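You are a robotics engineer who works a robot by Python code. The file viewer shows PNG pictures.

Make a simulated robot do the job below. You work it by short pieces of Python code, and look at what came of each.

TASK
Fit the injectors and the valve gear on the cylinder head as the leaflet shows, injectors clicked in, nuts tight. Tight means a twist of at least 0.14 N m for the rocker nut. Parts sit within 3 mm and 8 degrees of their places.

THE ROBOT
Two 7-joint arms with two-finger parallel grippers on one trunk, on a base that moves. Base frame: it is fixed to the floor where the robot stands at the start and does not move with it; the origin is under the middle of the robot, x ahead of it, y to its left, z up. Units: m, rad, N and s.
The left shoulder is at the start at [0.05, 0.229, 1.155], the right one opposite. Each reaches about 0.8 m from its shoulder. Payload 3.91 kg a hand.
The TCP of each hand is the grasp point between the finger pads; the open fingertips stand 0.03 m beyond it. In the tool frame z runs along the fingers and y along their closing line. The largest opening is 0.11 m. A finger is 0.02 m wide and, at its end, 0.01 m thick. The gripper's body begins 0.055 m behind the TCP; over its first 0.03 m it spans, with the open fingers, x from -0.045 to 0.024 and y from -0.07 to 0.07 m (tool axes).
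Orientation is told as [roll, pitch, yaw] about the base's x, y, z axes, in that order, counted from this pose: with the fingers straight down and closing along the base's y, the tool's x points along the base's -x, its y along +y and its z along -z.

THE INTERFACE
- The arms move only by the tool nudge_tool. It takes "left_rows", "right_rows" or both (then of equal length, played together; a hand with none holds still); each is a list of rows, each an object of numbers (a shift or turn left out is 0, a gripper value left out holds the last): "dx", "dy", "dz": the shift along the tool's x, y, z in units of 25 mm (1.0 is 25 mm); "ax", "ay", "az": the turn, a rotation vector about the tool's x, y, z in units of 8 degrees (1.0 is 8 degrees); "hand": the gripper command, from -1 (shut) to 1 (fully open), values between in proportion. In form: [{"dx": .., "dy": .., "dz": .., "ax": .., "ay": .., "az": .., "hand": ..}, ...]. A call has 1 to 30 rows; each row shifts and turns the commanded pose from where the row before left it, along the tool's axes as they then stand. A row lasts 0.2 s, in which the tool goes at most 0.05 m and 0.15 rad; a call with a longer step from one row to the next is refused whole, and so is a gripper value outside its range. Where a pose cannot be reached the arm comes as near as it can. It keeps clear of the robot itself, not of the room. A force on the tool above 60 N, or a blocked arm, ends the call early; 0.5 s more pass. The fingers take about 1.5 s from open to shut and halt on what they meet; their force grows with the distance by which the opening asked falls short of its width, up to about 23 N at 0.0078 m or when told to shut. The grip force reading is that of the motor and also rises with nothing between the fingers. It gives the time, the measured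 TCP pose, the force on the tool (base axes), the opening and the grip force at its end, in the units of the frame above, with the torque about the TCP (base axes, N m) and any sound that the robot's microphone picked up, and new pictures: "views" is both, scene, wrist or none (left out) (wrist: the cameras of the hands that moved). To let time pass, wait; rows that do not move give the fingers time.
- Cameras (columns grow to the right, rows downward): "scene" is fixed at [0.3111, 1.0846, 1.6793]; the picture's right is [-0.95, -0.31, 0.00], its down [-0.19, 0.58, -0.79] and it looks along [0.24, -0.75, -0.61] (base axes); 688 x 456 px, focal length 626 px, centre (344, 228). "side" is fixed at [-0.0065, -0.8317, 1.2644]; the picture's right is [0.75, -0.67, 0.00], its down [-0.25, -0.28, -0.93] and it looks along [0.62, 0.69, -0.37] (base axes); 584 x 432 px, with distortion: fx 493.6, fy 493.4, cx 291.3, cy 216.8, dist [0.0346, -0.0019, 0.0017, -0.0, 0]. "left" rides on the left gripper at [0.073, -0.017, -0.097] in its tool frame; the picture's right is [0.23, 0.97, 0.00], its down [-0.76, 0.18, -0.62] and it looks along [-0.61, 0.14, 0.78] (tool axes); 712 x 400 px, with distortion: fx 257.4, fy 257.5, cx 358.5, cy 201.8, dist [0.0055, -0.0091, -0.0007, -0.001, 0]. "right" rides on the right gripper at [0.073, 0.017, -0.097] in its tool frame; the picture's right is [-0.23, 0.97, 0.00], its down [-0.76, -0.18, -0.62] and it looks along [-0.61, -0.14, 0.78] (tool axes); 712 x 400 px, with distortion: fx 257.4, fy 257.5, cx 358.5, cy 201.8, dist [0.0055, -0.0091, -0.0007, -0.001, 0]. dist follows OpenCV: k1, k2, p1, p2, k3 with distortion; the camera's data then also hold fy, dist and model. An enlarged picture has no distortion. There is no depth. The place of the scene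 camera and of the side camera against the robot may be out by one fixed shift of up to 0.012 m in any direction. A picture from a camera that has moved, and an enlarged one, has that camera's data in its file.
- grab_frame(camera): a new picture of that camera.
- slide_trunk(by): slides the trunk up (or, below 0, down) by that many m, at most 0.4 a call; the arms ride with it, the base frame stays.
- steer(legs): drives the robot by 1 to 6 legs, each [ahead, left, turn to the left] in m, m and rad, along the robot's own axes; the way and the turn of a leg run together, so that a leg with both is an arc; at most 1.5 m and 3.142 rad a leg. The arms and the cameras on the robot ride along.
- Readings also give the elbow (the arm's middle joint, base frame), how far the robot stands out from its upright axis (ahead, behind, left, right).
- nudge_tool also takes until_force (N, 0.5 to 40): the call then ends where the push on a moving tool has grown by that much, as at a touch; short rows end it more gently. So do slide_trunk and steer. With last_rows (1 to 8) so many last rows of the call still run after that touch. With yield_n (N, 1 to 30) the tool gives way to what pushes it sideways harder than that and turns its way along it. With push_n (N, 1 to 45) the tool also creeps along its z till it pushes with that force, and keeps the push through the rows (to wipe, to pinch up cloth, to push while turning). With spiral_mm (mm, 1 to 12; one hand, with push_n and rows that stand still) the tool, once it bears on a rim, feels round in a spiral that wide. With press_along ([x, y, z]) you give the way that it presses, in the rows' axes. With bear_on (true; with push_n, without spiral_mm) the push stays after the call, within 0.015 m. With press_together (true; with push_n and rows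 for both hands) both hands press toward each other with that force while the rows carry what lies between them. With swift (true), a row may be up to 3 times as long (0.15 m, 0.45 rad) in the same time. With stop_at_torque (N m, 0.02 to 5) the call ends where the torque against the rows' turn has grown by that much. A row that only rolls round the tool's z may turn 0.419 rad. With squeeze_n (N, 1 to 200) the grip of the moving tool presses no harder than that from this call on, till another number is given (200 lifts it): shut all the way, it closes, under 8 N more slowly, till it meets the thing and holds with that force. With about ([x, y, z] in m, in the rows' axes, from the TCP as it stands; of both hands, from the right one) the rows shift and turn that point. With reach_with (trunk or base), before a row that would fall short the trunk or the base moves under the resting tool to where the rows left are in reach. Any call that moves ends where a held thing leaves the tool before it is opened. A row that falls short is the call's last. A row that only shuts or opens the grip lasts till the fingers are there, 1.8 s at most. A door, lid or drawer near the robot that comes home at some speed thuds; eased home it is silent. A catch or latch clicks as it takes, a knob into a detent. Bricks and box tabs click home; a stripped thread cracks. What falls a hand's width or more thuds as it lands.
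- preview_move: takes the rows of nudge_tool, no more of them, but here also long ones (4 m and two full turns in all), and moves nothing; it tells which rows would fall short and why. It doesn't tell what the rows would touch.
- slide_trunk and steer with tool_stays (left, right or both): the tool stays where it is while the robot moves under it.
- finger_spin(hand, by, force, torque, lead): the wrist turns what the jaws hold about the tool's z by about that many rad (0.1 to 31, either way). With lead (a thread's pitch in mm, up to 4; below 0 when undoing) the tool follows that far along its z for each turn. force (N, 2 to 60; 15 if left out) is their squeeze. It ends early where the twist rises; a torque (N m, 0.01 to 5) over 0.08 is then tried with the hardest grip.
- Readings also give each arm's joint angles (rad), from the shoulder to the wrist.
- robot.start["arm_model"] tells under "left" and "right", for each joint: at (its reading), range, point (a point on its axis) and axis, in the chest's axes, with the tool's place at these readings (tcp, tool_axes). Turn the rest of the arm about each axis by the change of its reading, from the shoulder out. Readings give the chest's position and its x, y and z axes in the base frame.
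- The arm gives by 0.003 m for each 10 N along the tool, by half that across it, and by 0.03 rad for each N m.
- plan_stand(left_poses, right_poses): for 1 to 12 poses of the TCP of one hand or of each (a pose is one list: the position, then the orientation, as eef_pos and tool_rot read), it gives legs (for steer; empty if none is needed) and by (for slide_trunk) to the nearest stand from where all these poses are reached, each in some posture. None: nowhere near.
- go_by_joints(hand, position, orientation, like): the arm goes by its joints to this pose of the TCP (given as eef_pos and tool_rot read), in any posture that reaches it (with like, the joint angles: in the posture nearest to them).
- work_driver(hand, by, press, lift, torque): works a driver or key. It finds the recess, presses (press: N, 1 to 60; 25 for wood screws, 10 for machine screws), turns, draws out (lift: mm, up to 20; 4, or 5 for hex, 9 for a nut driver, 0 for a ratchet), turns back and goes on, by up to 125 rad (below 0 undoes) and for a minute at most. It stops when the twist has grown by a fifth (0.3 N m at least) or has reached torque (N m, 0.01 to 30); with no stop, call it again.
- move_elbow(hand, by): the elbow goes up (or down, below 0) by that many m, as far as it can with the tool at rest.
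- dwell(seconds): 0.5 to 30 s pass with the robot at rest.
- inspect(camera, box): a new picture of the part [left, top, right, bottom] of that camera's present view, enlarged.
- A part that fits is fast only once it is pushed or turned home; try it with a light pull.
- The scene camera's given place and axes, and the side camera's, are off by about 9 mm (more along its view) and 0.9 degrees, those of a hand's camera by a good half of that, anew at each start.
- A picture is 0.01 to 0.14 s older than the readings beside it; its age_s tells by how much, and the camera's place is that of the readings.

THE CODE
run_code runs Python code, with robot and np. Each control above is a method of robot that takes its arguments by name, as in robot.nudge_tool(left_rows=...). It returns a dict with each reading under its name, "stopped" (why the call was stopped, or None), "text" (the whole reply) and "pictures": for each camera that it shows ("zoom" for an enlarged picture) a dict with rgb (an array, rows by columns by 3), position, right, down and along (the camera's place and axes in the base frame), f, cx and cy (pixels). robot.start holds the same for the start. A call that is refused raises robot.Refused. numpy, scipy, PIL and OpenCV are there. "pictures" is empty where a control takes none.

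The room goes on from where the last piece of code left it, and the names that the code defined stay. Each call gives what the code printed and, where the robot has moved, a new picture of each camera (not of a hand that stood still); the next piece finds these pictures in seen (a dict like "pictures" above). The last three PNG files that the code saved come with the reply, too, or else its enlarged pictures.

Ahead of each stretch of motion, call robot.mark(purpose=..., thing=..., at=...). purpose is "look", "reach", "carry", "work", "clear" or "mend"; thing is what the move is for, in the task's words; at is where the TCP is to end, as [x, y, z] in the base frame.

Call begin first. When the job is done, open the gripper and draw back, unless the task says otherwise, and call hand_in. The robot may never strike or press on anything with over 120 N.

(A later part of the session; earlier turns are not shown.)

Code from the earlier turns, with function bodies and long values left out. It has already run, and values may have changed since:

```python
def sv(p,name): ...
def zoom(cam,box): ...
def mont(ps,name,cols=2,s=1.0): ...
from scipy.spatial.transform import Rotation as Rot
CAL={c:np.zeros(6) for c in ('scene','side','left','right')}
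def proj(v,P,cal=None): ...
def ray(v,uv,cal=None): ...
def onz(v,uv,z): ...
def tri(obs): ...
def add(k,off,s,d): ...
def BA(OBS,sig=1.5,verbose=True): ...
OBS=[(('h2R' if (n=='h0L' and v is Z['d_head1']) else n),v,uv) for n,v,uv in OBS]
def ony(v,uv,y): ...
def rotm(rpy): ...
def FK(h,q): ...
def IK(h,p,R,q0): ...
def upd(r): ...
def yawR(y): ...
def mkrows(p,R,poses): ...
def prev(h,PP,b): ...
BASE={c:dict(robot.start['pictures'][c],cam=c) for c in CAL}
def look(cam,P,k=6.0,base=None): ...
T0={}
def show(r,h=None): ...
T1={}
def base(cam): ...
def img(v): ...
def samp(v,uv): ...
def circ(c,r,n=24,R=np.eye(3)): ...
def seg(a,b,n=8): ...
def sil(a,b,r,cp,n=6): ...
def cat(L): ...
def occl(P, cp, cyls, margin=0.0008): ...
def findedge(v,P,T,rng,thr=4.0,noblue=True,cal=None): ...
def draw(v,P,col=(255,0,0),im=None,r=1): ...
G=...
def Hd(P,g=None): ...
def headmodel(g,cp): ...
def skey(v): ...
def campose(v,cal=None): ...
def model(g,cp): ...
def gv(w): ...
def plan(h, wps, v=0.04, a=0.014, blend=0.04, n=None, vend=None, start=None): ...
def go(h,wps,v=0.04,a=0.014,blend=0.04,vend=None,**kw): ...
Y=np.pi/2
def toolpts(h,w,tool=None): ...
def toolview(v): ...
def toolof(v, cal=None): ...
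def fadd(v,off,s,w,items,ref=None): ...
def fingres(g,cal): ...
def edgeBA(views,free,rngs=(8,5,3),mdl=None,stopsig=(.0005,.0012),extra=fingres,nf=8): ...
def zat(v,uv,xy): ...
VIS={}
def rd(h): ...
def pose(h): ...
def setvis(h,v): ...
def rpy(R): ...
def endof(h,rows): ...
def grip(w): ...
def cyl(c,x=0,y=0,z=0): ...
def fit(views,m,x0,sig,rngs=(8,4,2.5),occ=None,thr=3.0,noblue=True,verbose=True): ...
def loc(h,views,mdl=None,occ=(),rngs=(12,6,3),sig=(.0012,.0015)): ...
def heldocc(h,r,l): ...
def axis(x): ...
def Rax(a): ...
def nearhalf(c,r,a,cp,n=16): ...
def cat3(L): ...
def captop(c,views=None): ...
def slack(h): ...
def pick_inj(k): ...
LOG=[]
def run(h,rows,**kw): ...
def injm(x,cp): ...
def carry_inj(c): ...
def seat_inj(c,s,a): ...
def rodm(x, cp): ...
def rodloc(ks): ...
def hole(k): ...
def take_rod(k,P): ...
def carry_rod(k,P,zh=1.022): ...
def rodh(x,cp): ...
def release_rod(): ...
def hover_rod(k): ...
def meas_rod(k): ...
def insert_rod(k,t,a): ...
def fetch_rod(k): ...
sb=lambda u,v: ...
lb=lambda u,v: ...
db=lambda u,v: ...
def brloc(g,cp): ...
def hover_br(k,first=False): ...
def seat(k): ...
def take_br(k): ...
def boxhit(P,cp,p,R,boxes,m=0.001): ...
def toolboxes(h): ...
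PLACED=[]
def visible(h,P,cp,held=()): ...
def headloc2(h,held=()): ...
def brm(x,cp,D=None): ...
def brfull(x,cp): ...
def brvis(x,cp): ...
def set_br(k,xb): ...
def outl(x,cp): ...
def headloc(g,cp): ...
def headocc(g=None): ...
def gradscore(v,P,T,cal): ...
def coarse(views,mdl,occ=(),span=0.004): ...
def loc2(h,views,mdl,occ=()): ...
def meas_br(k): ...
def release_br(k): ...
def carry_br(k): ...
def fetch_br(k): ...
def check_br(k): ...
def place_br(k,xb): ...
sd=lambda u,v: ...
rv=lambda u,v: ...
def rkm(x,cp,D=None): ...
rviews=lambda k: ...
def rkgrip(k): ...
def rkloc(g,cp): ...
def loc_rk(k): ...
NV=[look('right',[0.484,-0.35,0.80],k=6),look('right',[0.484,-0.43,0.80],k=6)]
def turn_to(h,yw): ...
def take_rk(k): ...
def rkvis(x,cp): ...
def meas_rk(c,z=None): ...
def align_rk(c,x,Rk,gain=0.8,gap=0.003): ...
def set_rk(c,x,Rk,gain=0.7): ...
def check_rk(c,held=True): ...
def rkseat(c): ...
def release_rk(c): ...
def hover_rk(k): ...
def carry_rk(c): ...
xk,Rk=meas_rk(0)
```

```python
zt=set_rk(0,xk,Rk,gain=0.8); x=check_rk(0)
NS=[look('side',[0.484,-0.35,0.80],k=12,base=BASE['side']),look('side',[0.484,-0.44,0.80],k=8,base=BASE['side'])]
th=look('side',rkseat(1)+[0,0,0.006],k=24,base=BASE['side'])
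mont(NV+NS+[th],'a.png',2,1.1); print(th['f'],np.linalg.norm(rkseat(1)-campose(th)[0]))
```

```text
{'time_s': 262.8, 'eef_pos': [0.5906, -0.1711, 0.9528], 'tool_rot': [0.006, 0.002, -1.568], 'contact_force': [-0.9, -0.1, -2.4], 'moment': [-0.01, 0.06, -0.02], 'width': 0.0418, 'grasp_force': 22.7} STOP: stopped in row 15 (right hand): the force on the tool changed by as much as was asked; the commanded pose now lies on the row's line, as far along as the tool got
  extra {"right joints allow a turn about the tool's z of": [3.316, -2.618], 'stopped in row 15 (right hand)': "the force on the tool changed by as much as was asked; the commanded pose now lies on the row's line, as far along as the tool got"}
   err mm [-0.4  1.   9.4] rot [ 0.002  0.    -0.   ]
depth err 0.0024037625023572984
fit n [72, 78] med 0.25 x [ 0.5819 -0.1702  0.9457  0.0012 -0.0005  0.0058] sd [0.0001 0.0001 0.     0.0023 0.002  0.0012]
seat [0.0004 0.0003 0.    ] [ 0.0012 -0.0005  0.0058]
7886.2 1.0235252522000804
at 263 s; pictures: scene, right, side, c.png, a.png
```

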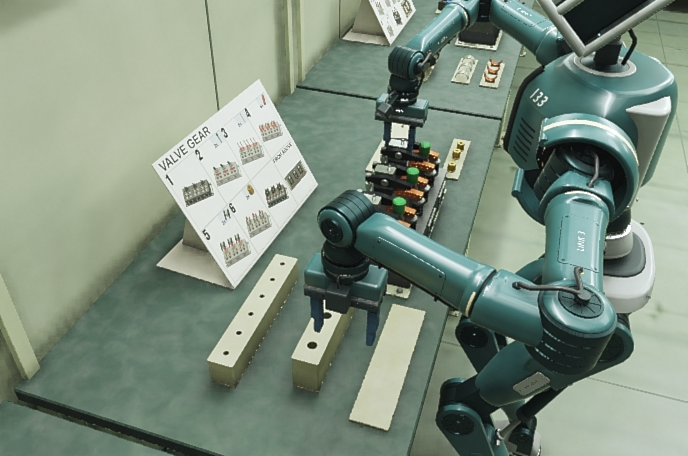

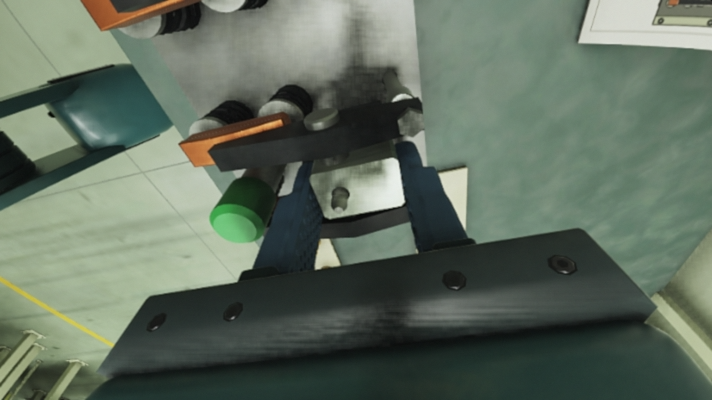

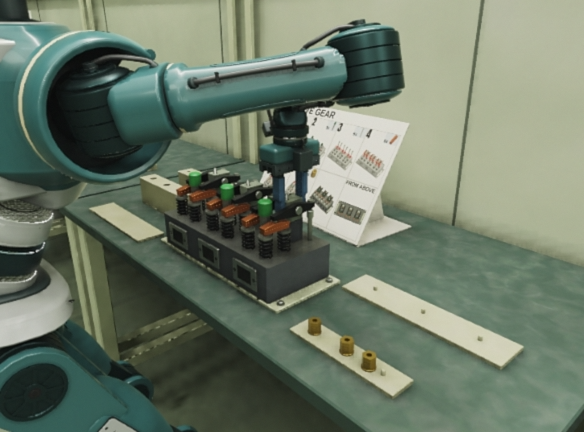

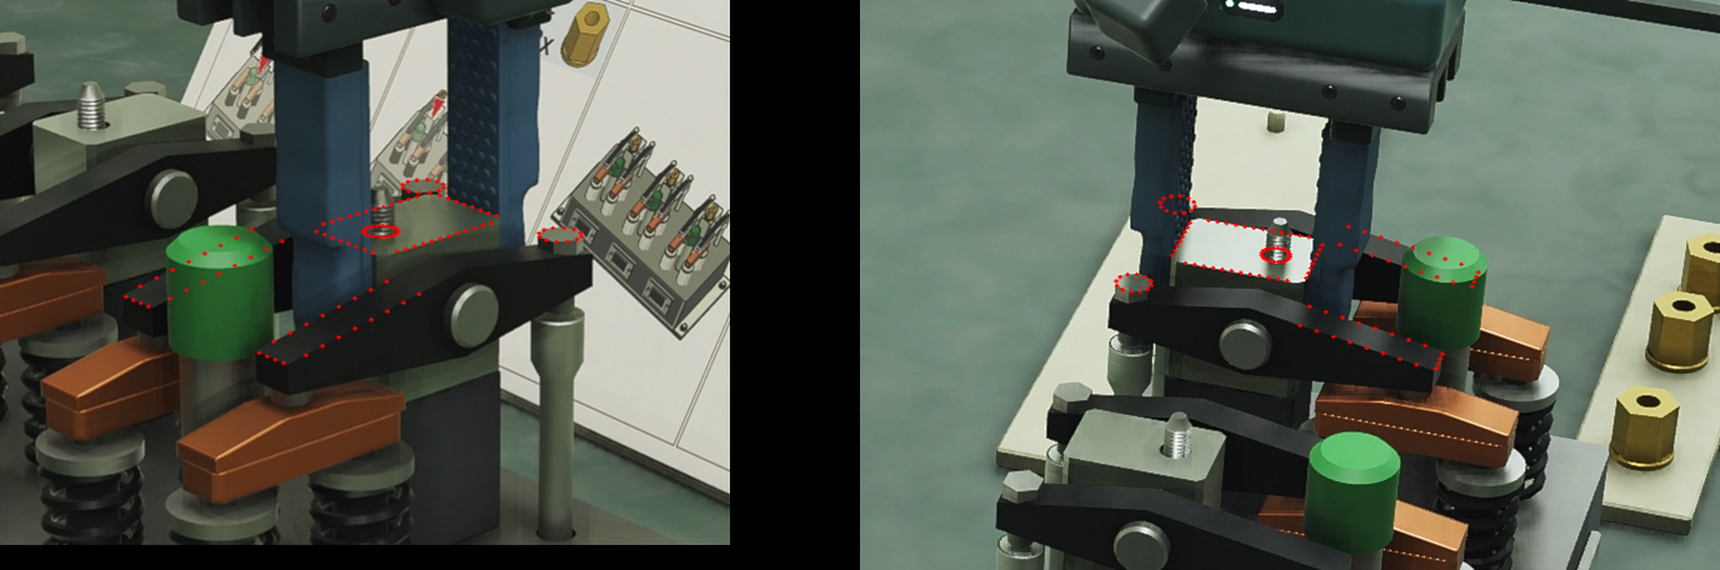

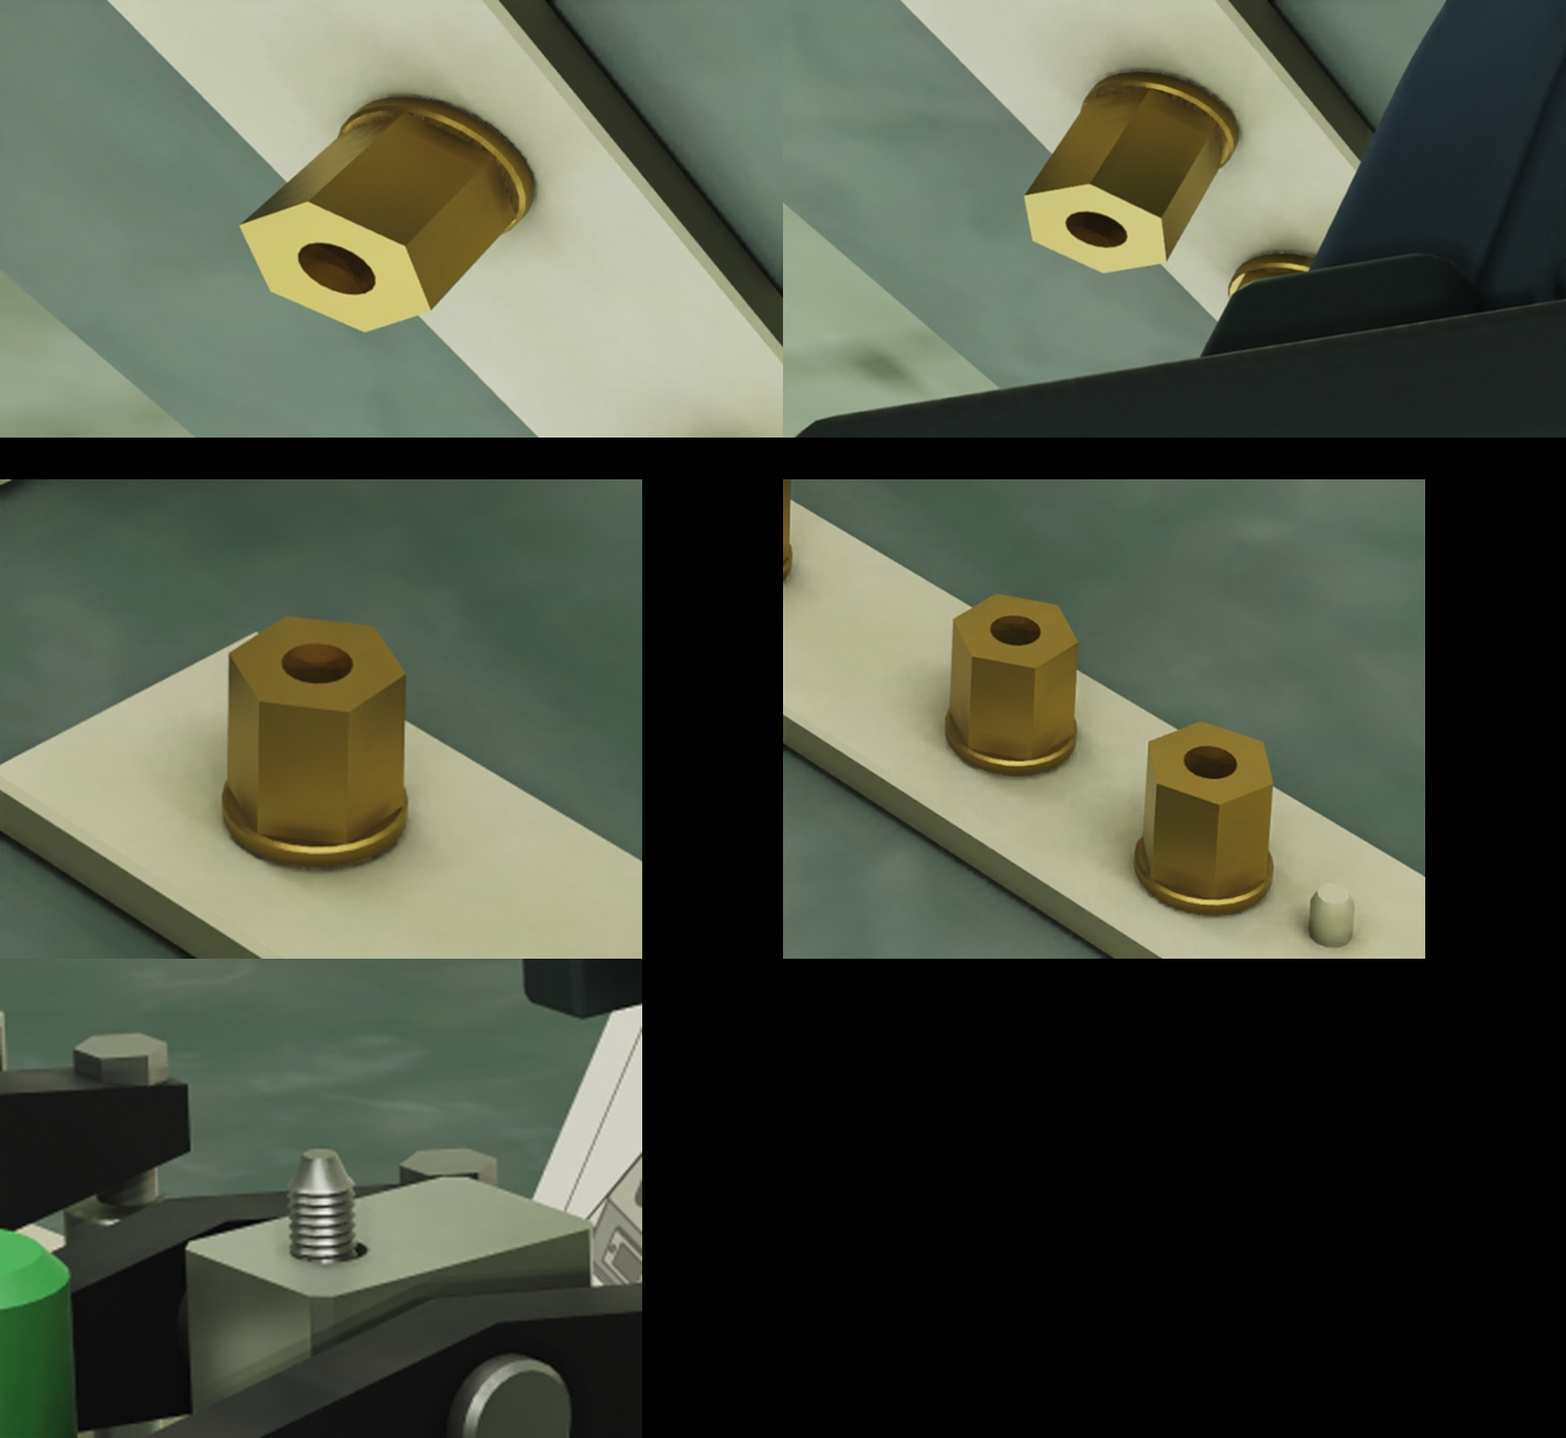

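```python
ND=dict(af=0.0095,hr=0.0043,h=0.022,fr=0.0115)
def nutm(x,cp,D=None):
    D=D or ND; R=Rot.from_rotvec([x[4],x[5],0]).as_matrix()@Rot.from_euler('z',x[3]).as_matrix(); c=np.array(x[:3]); q=R.T@(cp-c)
    rc=D['af']/np.cos(np.pi/6); V=[np.array([rc*np.cos(t),rc*np.sin(t),0]) for t in np.pi/6+np.arange(7)*np.pi/3]
    L=[circ([0,0,0],D['hr'],20)]+[seg(V[i],V[i+1],5) for i in range(6)]
    for i in range(6):
        P,T=seg(V[i]-[0,0,0.001],V[i]-[0,0,D['h']-0.005],4); L.append((P,T,np.full(4,(V[i][:2]@q[:2])/rc/np.linalg.norm(q[:2])>-0.4)))
    L.append(nearhalf(np.array([0,0,-D['h']]),D['fr'],np.array([0,0,1.]),q,24))
    P,T,ok=cat3(L); return c+P@R.T,T@R.T,ok
nv=[T0['side','n'],T0['scene','n'],T1['right','n'],NS[0],NS[1]]
NT=[]
for k in range(3):
    o=tri([(v,uv) for m,v,uv in OBS if m=='n%d'%k])
    best=max(np.arange(0,np.pi/3,0.03),key=lambda a:sum(gradscore(v,*nutm([*o,a,0,0],campose(v)[0])[:2],CAL) for v in nv))
    def mm(x,cp): return nutm(x,cp,dict(zip(ND,x[6:])))
    NT.append(fit(nv,mm,[*o,best,0,0]+list(ND.values()),[.002,.002,.002,.1,1e-4,1e-4,.001,.001,.003,.001],rngs=(8,4,2)))
mont([draw(v,np.concatenate([(lambda o:o[0][o[2]])(mm(x,campose(v)[0])) for x in NT])) for v in nv[1:]],'a.png',2,1.2)
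```

```text
fit n [73, 75, 73, 73, 3] med 0.23 x [ 0.4826 -0.3504  0.8094  0.6219 -0.     -0.      0.0095  0.0043  0.0224  0.011 ] sd [0.     0.     0.     0.0052 0.0001 0.0001 0.     0.     0.0002 0.0002]
fit n [70, 76, 74, 73] med 0.17 x [ 0.4824 -0.4202  0.8095  0.5197 -0.     -0.      0.0095  0.0042  0.022   0.0112] sd [0.     0.     0.     0.0058 0.0001 0.0001 0.     0.     0.0002 0.0002]
fit n [72, 73, 71, 73] med 0.19 x [ 0.4791 -0.4661  0.8095  0.3028  0.     -0.      0.0095  0.0043  0.0221  0.0112] sd [0.     0.     0.     0.0053 0.0001 0.0001 0.     0.     0.0002 0.0002]
at 263 s; pictures: a.png
```

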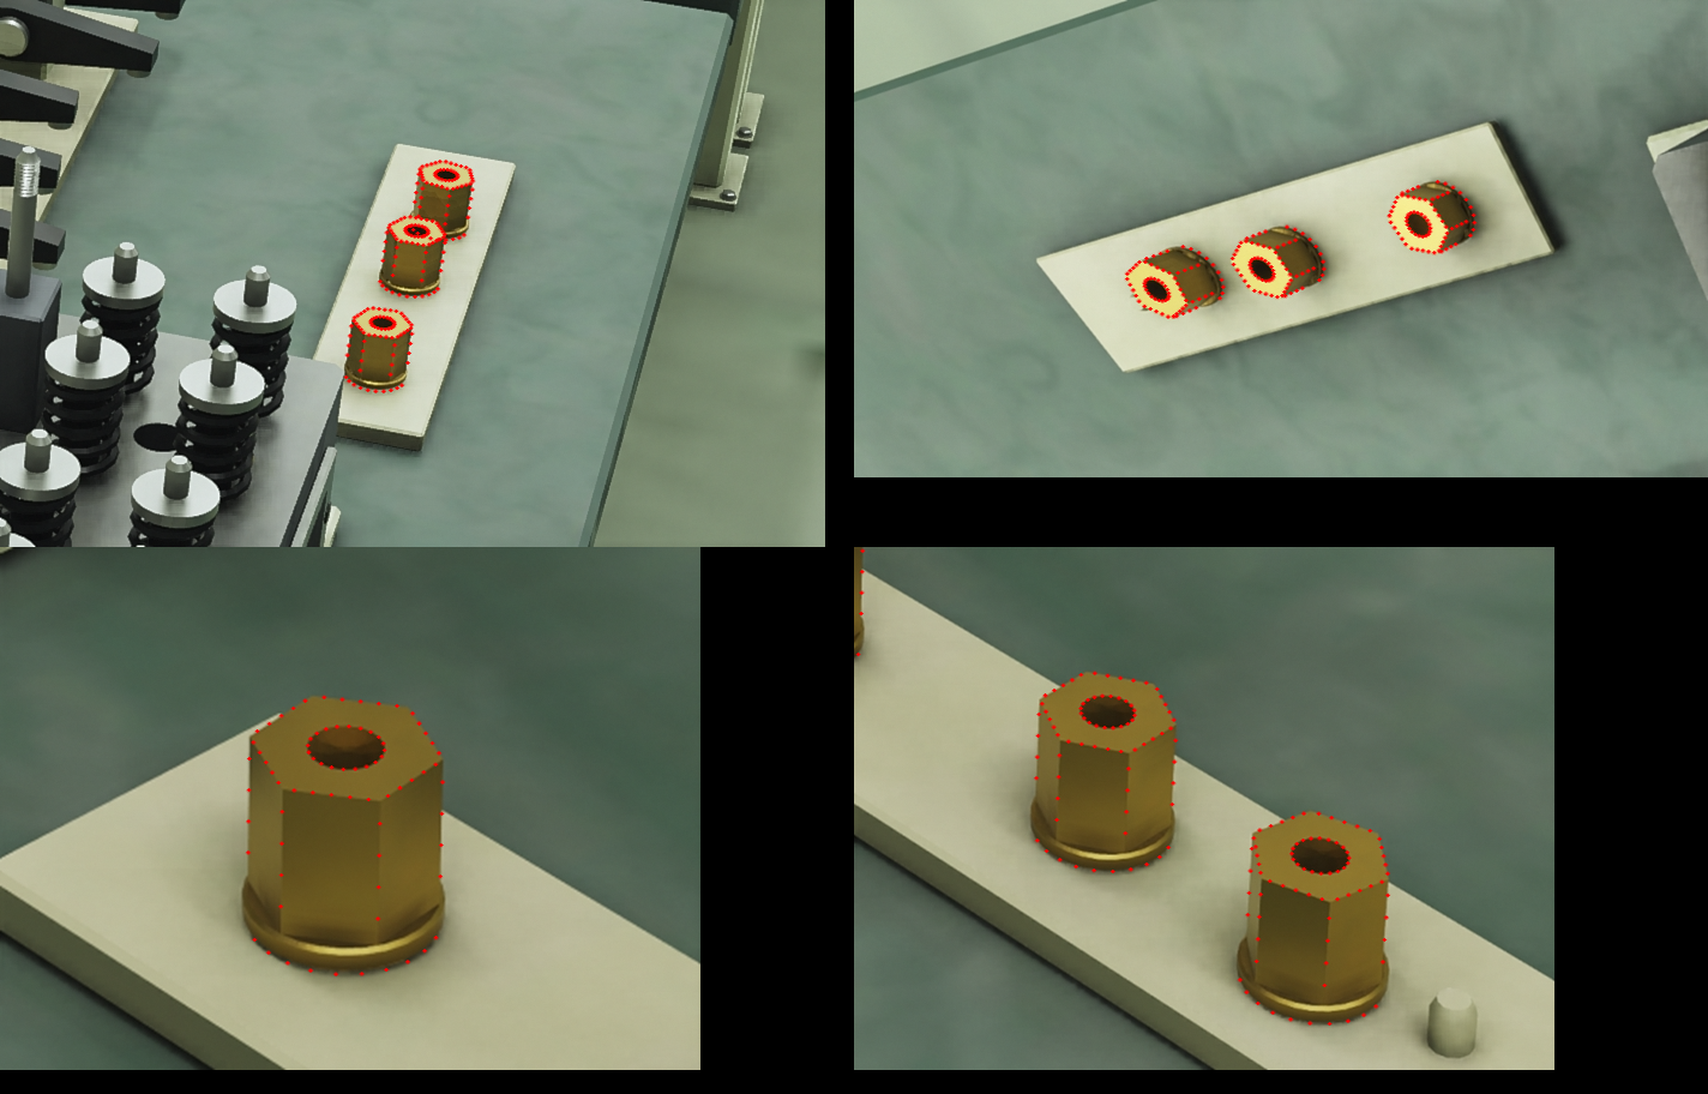

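```python
ND.update(af=0.0095,hr=0.0043,h=0.0222,fr=0.0111); NT=[x[:6] for x in NT]; LEFTN=[0,1,2]
def nutloc(g,cp):
    P,T,ok=cat3([nutm(NT[k],cp) for k in LEFTN]); return P,T,ok&~boxhit(P,cp,*pose('right'),toolboxes('right'))
def nutyaw(k,near):
    c=NT[k][3]-Y+np.arange(-6,7)*np.pi/3; return c[np.argmin(np.abs(c-near))]
def hover_nut(k,near=-1.1,zup=1.015):
    p,R=pose('right'); x=NT[k]; yw=nutyaw(k,near); Rt=yawR(yw) if k else turn_to('right',yw)
    robot.mark(purpose='reach',thing='rocker nut',at=[x[0],x[1],0.8225])
    rows=plan('right',[([p[0],p[1],zup],None,None),([0.52,-0.29,1.005],Rt,0.036),([x[0],x[1],0.90],Rt,0.036),([x[0],x[1],0.853],Rt,0.036)],blend=[0.022,0.05,0.03],v=0.045,a=0.011)
    t=robot.preview_move(right_rows=rows)['text']; assert 'every row' in t,t
    run('right',rows,views='none')
    v=look('right',[x[0],x[1]-0.005,0.805],k=2.6); loc2('right',[v],nutloc)
    P,T,ok=nutloc(G,campose(v)[0]); mont([draw(v,P[ok])],'b.png',1,1.3); return yw
release_rk(0); yw=hover_nut(0)
```

```text
{'time_s': 263.4, 'eef_pos': [0.591, -0.171, 0.9529], 'tool_rot': [0.006, 0.001, -1.573], 'contact_force': [-0.3, -0.6, -0.4], 'moment': [0.01, 0.0, -0.03], 'width': 0.0521, 'grasp_force': 0.1} STOP: None
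  extra {'left_mean force': [-0.01, 0.0, -0.08], 'right_mean force': [0.02, -0.02, -1.15], "right joints allow a turn about the tool's z of": [3.316, -2.618]}
   err mm [0.4 0.1 0.1] rot [-0.001 -0.    -0.005]
{'time_s': 266.6, 'eef_pos': [0.4813, -0.3502, 0.8519], 'tool_rot': [0.004, 0.001, -0.955], 'contact_force': [-0.1, 0.0, 1.3], 'moment': [0.03, 0.01, -0.01], 'width': 0.036, 'grasp_force': 0.0} STOP: None
  extra {"right joints allow a turn about the tool's z of": [4.363, -1.571]}
   err mm [-1.9 -0.2 -1.2] rot [-0.002  0.002 -0.004]
loc n [89] med 0.22 stop [-0.0007  0.0013  0.0016 -0.0006 -0.0006  0.0003]
right vis [ 0.4822 -0.3501  0.8503] [ 0.0024 -0.0011 -0.9529] bias [ 0.0009  0.0001 -0.0016]
at 267 s; pictures: scene, right, side, b.png
```

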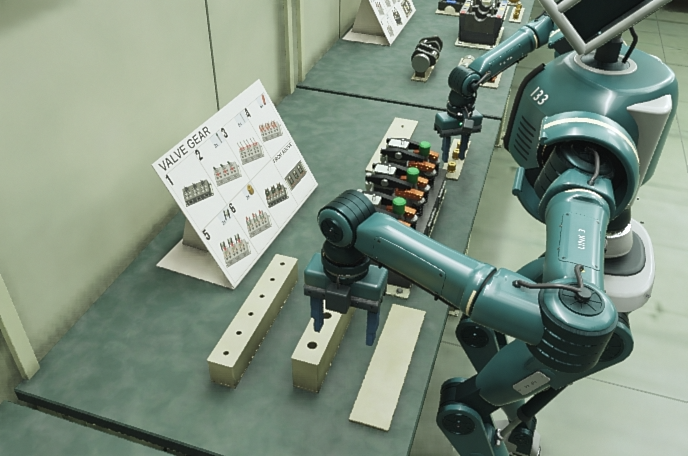

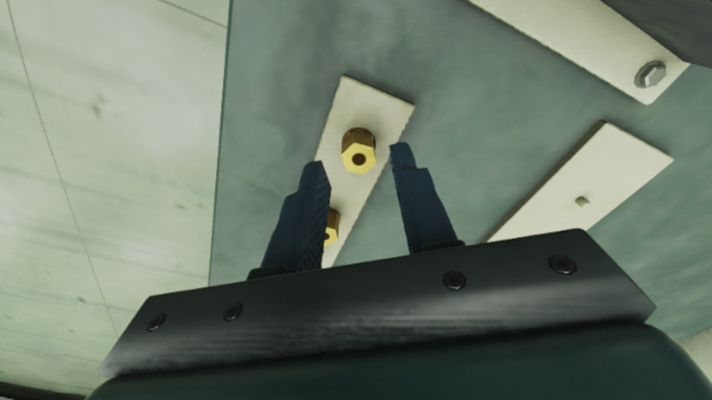

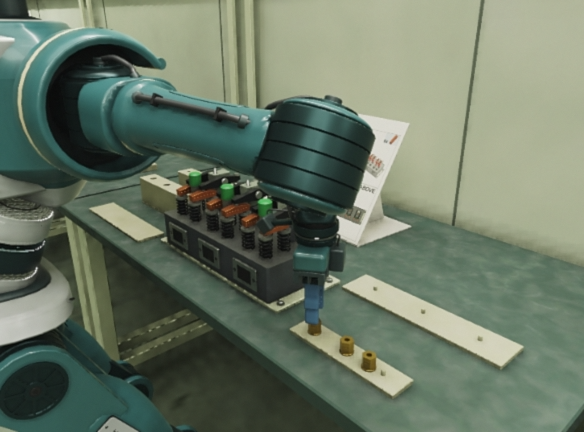

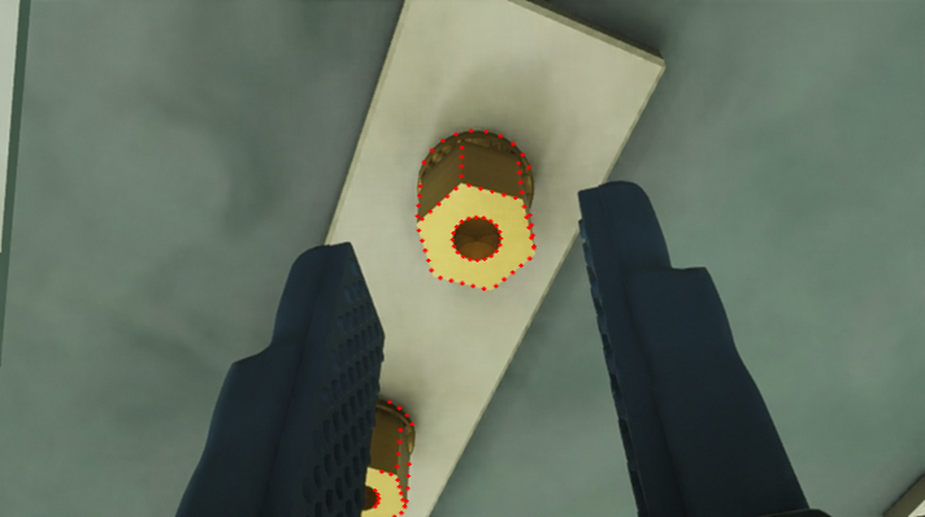

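```python
def take_nut(k,yw):
    x=NT[k]; Rt=turn_to('right',yw) if abs(rpy(pose('right')[1])[2]-yw)>0.01 else None
    r=run('right',plan('right',[([x[0],x[1],0.84],Rt,0.032),([x[0],x[1],0.8226],Rt,0.032)],v=0.012,a=0.007)+[{}]+grip(0),views='none')
    assert 0.016<r['right_width']<0.021; LEFTN.remove(k)
def carry_nut(c):
    S=rkseat(c); p,R=pose('right')
    robot.mark(purpose='carry',thing='rocker nut',at=[S[0],S[1],0.989])
    rows=plan('right',[([p[0],p[1],0.90],None,None),([0.53,-0.29,1.02],None,None),([S[0],S[1],1.02],None,None),([S[0],S[1],0.999],None,None)],blend=[0.04,0.05,0.016],v=0.04,a=0.009)
    t=robot.preview_move(right_rows=rows)['text']; assert 'every row' in t,t
    run('right',rows,views='none')
RKS={}
HN=[([-.012,-.011,0.012],[.012,.011,.036])]
def topsloc(g,cp):
    L=[rkm(RKS[c],cp) for c in RKS]; P,T=cat(L); ok=~boxhit(P,cp,*pose('right'),toolboxes('right')+HN)
    P2,T2,ok2=headloc2('right',HN)(g,cp); return np.r_[P,P2],np.r_[T,T2],np.r_[ok,ok2]
def nutvis(x,cp):
    P,T,ok=nutm(x,cp); return P,T,ok&visible('right',P,cp)
def meas_nut(c,dzn=0.0131):
    S=rkseat(c); b=base('right'); p,R=pose('right')
    va=look('right',[S[0]-0.01,S[1]+0.0,0.93],k=1.7,base=b); vb_=look('right',p+[0,0,-0.022],k=4.5,base=b)
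    vs=[look('side',[S[0],S[1],0.965],k=8,base=BASE['side']),look('scene',[S[0],S[1],0.965],k=8,base=BASE['scene'])]
    loc2('right',[va],topsloc); p,R=pose('right')
    x=fit([vb_]+vs,nutvis,[*(p+R@[0,0,dzn]),rpy(R)[2]+Y,0,0],[.002,.002,.002,.02,.015,.015],rngs=(8,4,2),occ=headocc()[-12:])
    Rk=Rot.from_rotvec([x[4],x[5],0]).as_matrix()
    print('top off',x[:3]-S,'bottom off',x[:3]+Rk@[0,0,-0.022]-S,'in hand',R.T@(x[:3]-p),'tcp off',p-S); ims=[]
    for vv in [vb_]+vs:
        P_,T_,ok=nutvis(x,campose(vv)[0]); ims.append(draw(vv,P_[ok]))
    P_,T_,ok=topsloc(G,campose(va)[0]); ok&=~occl(P_,campose(va)[0],headocc()); mont(ims+[draw(va,P_[ok])],'a.png',2,1.15); return x,Rk
def fit_rks():
    for c in range(3):
        S=rkseat(c); vs=[look('side',S+[-0.005,0,-0.01],base=BASE['side']),look('scene',S+[-0.005,0,-0.01],base=BASE['scene'])]
        RKS[c]=fit(vs,rkvis,[*S,0,0,0],[.001,.001,.002,.02,.01,.01],rngs=(4,3,2),occ=headocc()); print(c,RKS[c][:3]-S)
take_nut(0,yw); carry_nut(2); fit_rks(); xn,Rn=meas_nut(2); print('cmd vs vis',(pose('right')[0]-LOG[-1][2][0])*1000)
```

```text
{'time_s': 268.2, 'eef_pos': [0.4821, -0.3492, 0.8243], 'tool_rot': [0.004, 0.001, -0.955], 'contact_force': [-0.1, -0.8, 0.8], 'moment': [0.01, -0.01, 0.0], 'width': 0.0186, 'grasp_force': 23.0} STOP: None
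  extra {'left_mean force': [-0.29, 0.09, 0.06], 'right_mean force': [-0.15, 0.12, 0.14], "right joints allow a turn about the tool's z of": [4.189, -1.745]}
   err mm [0.4 1.3 0.1] rot [-0.  0.  0.]
{'time_s': 272.5, 'eef_pos': [0.5831, 0.0693, 1.0012], 'tool_rot': [0.004, 0.001, -0.955], 'contact_force': [0.2, 1.1, -0.2], 'moment': [0.03, 0.0, 0.01], 'width': 0.0182, 'grasp_force': 22.8} STOP: None
  extra {"right joints allow a turn about the tool's z of": [4.189, -2.269]}
   err mm [2.4 0.3 0.6] rot [-0.  0.  0.]
fit n [85, 5] med 0.35 x [ 0.582  -0.1704  0.9457 -0.0047 -0.0025  0.0075] sd [0.0002 0.0002 0.0001 0.0031 0.0025 0.0017]
0 [ 0.0004 -0.      0.    ]
fit n [88, 50] med 0.31 x [ 0.5821 -0.0509  0.9457 -0.0003 -0.0007  0.0091] sd [0.0001 0.0001 0.     0.0028 0.0021 0.0015]
1 [ 0.0005 -0.0003 -0.    ]
fit n [88, 57] med 0.36 x [ 0.5818  0.0686  0.9456  0.002  -0.0014  0.008 ] sd [0.0001 0.0001 0.0001 0.0029 0.0023 0.0016]
2 [ 0.0002 -0.0005 -0.    ]
loc n [190] med 0.16 stop [0.0003 0.0026 0.0007 0.0003 0.0016 0.0012]
right vis [0.583  0.0675 1.0005] [ 0.0019 -0.0009 -0.9533] bias [-0.0001 -0.0018 -0.0007]
fit n [49, 21, 52] med 0.33 x [ 0.5835  0.0669  0.9864  0.6105 -0.0027  0.0055] sd [0.     0.0001 0.0001 0.006  0.0045 0.0042]
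top off [ 0.0019 -0.0023  0.0407] bottom off [ 0.0018 -0.0023  0.0187] in hand [-0.0008  0.      0.0141] tcp off [ 0.0014 -0.0016  0.0548]
cmd vs vis [ 1.4207 -1.6328  1.4762]
at 272 s; pictures: scene, right, side, a.png
```

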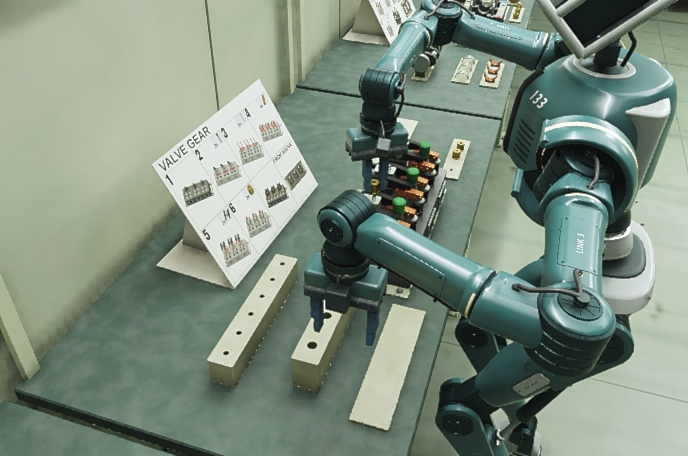

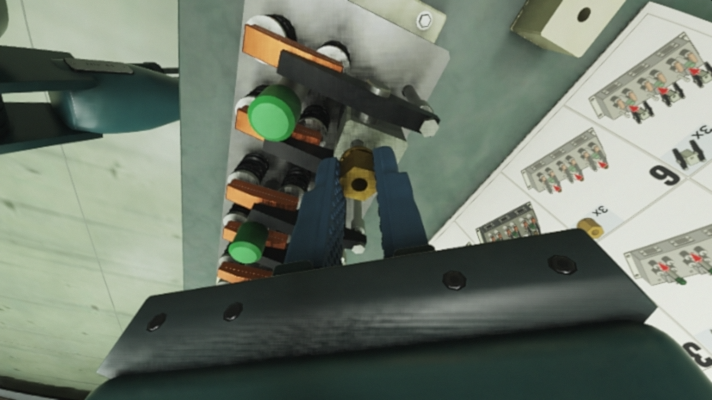

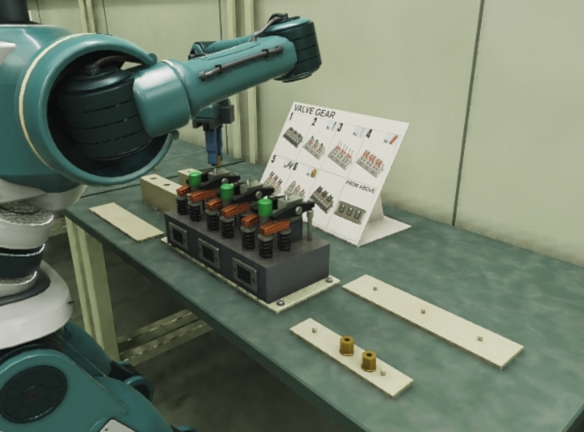

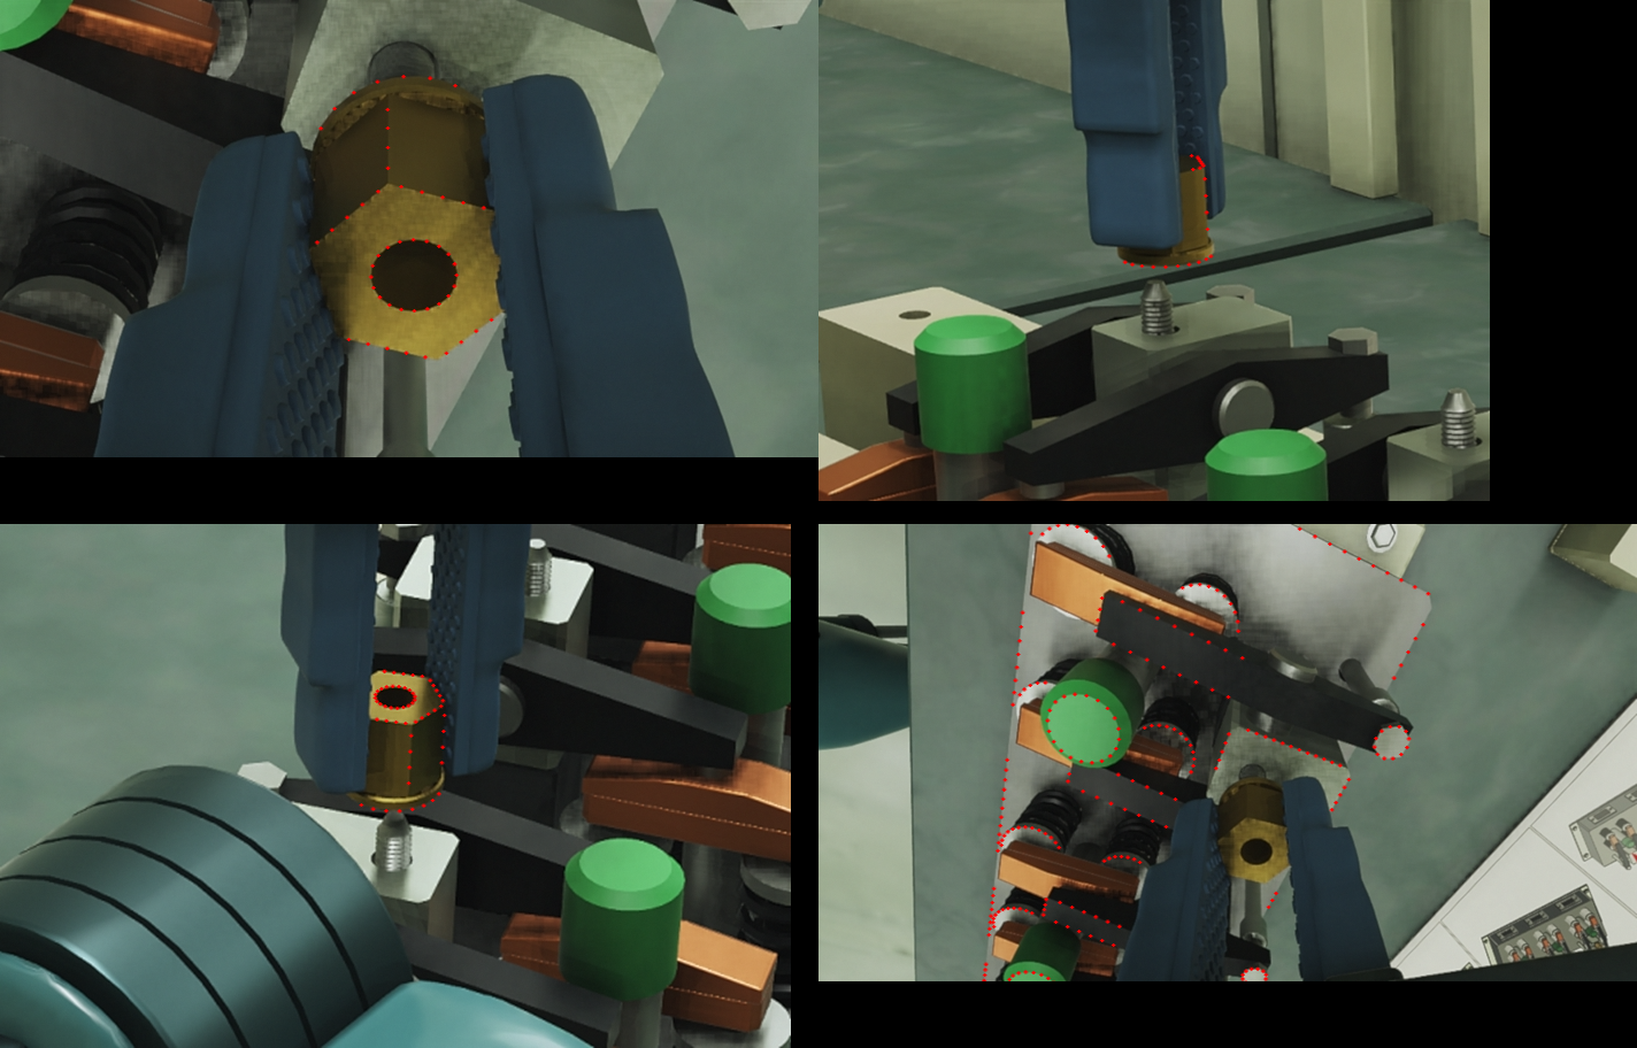

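```python
def set_nut(c,x,Rk,gain=0.75):
    S=rkseat(c); p,R=pose('right'); bot=x[:3]+Rk@[0,0,-0.022]; d=gain*(S[:2]-bot[:2]); tipz=G['z']+0.098; hz=p[2]-bot[2]
    robot.mark(purpose='carry',thing='rocker nut',at=[p[0]+d[0],p[1]+d[1],tipz-0.004+hz])
    z1=min(p[2]-0.002,tipz+0.002+hz)
    r=go('right',[([*(p[:2]+d),z1],None,None),([*(p[:2]+d),S[2]+hz-0.001],None,None)],v=0.003,a=0.003,blend=0.001,until_force=5,views='none')
    print('bottom over block',pose('right')[0][2]-hz-S[2])
set_nut(2,xn,Rn); xn,Rn=meas_nut(2,0.0141)
```

```text
{'time_s': 274.6, 'eef_pos': [0.5815, 0.0711, 0.9864], 'tool_rot': [0.004, -0.001, -0.955], 'contact_force': [-0.4, 0.4, 0.5], 'moment': [-0.02, 0.0, 0.04], 'width': 0.0182, 'grasp_force': 22.8} STOP: stopped in row 8 (right hand): the force on the tool changed by as much as was asked; the commanded pose now lies on the row's line, as far along as the tool got
  extra {"right joints allow a turn about the tool's z of": [4.189, -2.269], 'stopped in row 8 (right hand)': "the force on the tool changed by as much as was asked; the commanded pose now lies on the row's line, as far along as the tool got"}
   err mm [-0.3  0.1  4.9] rot [-0.002 -0.001  0.   ]
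bottom over block 0.0039215172660554964
loc n [166] med 0.19 stop [-0.0005  0.0012  0.0014  0.0002 -0.0001  0.0005]
right vis [0.581  0.0699 0.9867] [ 0.0024 -0.0016 -0.9528] bias [-0.0005 -0.0012  0.0003]
fit n [48, 19, 54] med 0.35 x [ 0.5815  0.0692  0.9725  0.6147 -0.002  -0.0012] sd [0.     0.0001 0.0001 0.0059 0.0037 0.0048]
top off [-0.0001  0.0001  0.0268] bottom off [-0.0001  0.      0.0048] in hand [-0.0008  0.      0.0142] tcp off [-0.0006  0.0007  0.041 ]
at 275 s; pictures: scene, right, side, a.png
```

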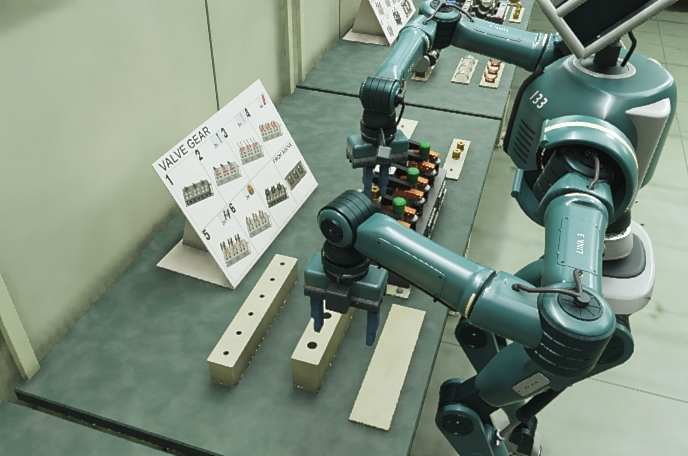

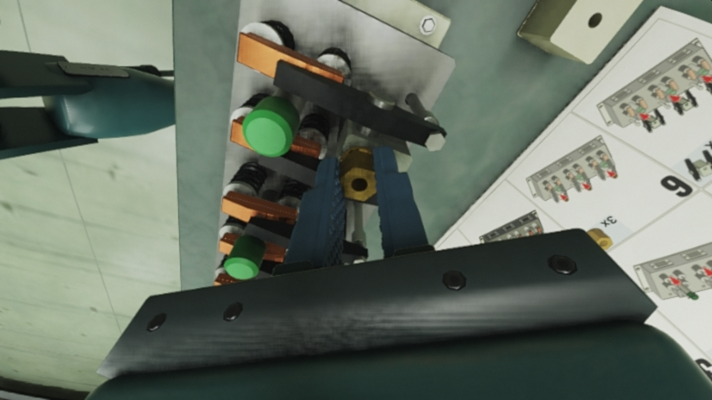

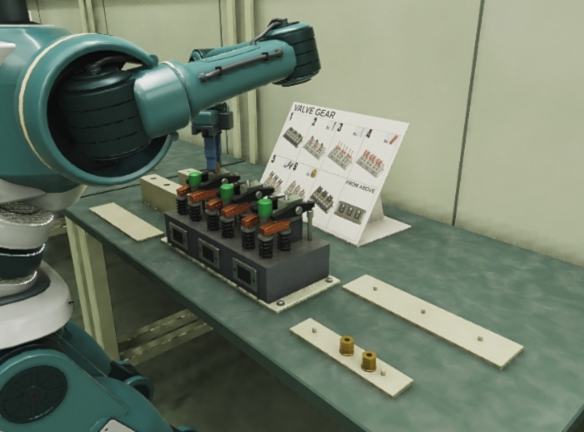

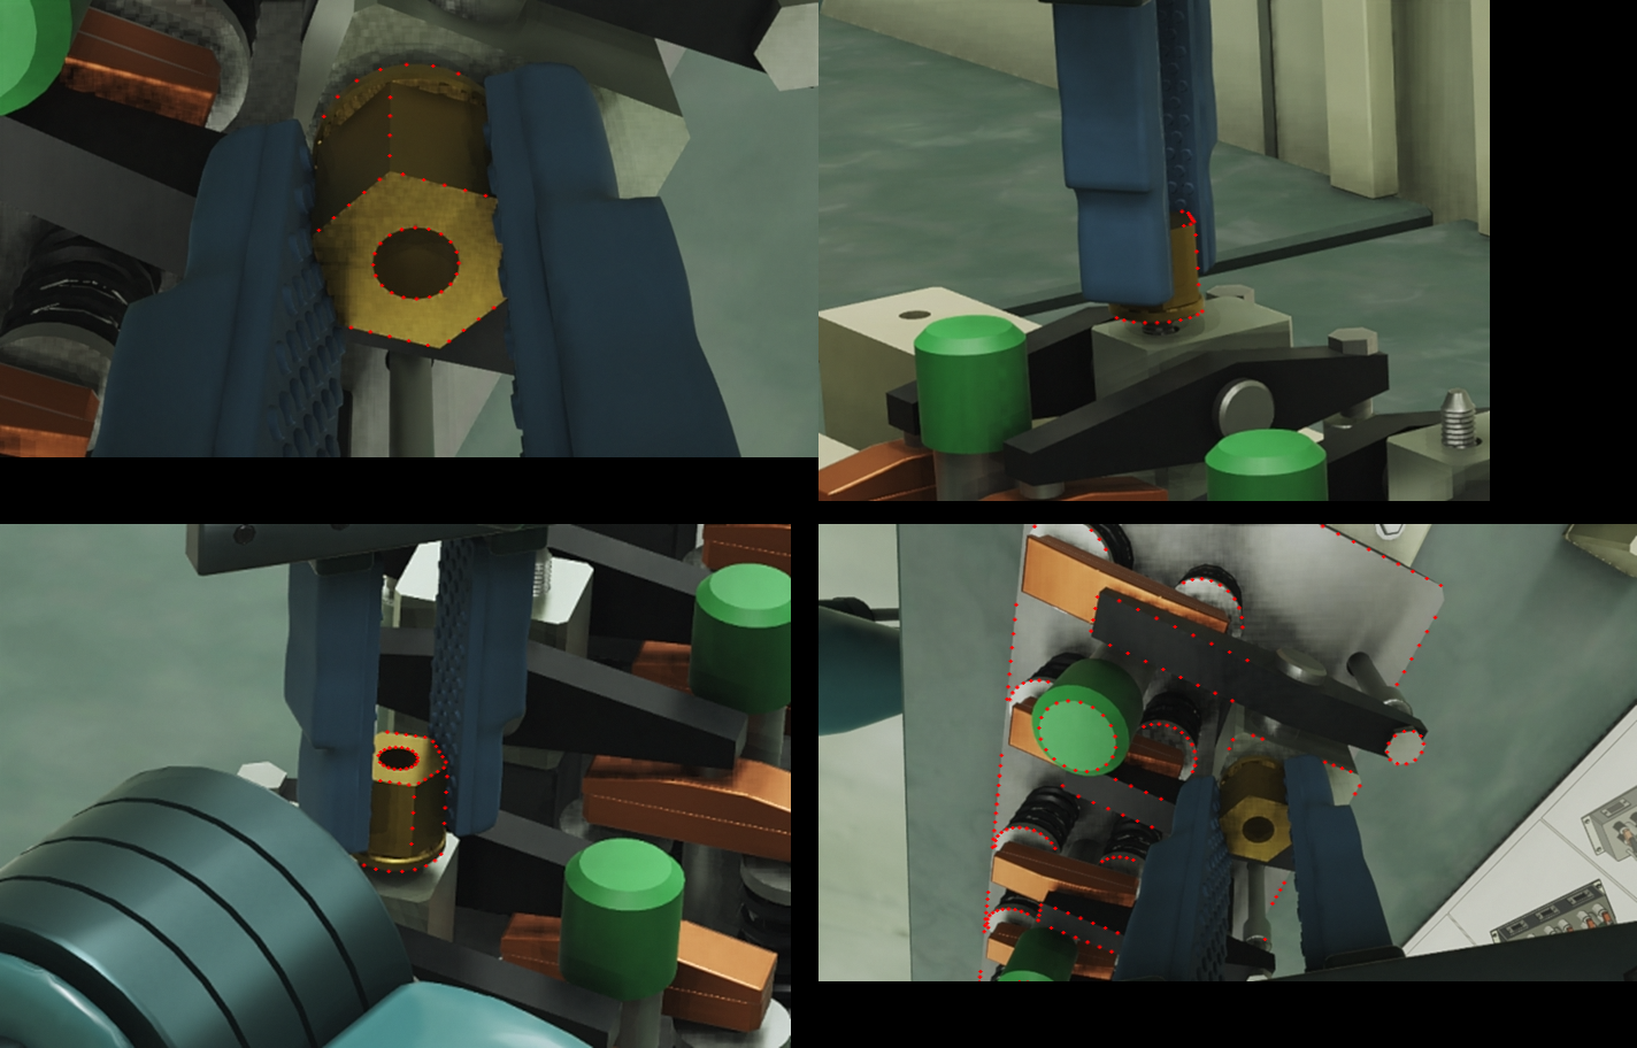

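```python
S=rkseat(2); robot.mark(purpose='work',thing='rocker nut',at=[S[0],S[1],0.982])
r=upd(robot.finger_spin(hand='right',by=26,lead=1.5,torque=0.2)); VIS.pop('right',None); print(r['text'])
def check_nut(c):
    S=rkseat(c); vs=[look('side',[S[0],S[1],0.96],k=8,base=BASE['side']),look('scene',[S[0],S[1],0.96],k=8,base=BASE['scene'])]
    vw=look('right',S+[0,0,0.015],k=4); p,R=pose('right')
    best=max([(a,z) for a in np.arange(0,np.pi/3,0.04) for z in np.arange(0.021,0.028,0.0005)],key=lambda q:sum((lambda o:gradscore(v,o[0][o[2]],o[1][o[2]],CAL)/o[2].sum())(nutvis([*(S+[0,0,q[1]]),q[0],0,0],campose(v)[0])) for v in vs))
    x=fit(vs,nutvis,[*(S+[0,0,best[1]]),best[0],0,0],[.001,.001,.002,.1,.01,.01],rngs=(4,3,2)); print('nut top over block',x[:3]-S,'yaw',x[3])
    mont([draw(v,(lambda o:o[0][o[2]])(nutvis(x,campose(v)[0]))) for v in vs]+[vw],'c.png',2,1.15); return x
x=check_nut(2)
```

```text
time_s: 339.6
left_eef_pos: [0.5181, 0.4504, 0.9907]
left_tool_rot: [0.0, 0.0, 1.569]
left_contact_force: [0.1, 0.7, 0.0]
left_mean force: [-0.25, -0.08, 0.03]
left_moment: [-0.01, 0.0, -0.01]
left_width: 0.0718
left_grasp_force: 0.1
left_joint angles: [1.836, 1.66, -1.74, 1.988, -1.553, 1.669, -1.241]
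left_elbow: [0.2314, 0.5309, 1.1516]
right_eef_pos: [0.5817, 0.0698, 0.9826]
right_tool_rot: [-0.003, 0.008, 1.47]
right_contact_force: [0.1, -0.3, -0.2]
right_mean force: [-0.11, -0.04, -0.02]
right_moment: [-0.01, 0.0, -0.04]
right_width: 0.03
right_grasp_force: 0.1
right_joint angles: [2.115, -0.112, -2.112, 1.553, -0.934, 1.075, 3.016]
right_elbow: [0.504, -0.1843, 1.3056]
trunk travel left (down, up): [-0.375, 0.128]
robot x, y, heading: [0.187, -0.0076, 0.002]
stands out: [0.452, 0.295, 0.596, 0.295]
chest position: [0.187, -0.0094, 1.1562]
chest axes: [[1.0, 0.0, 0.0], [0.0, 1.0, 0.0], [0.0, 0.0, 1.0]]
fingers rolled: 22.689
strokes: 8
fit n [63, 64] med 0.17 x [ 0.5815  0.0692  0.9679  0.9518 -0.0015 -0.0018] sd [0.     0.0001 0.     0.0095 0.0049 0.0048]
nut top over block [-0.0001  0.      0.0222] yaw 0.9518079226056396
at 340 s; pictures: scene, right, side, c.png
```

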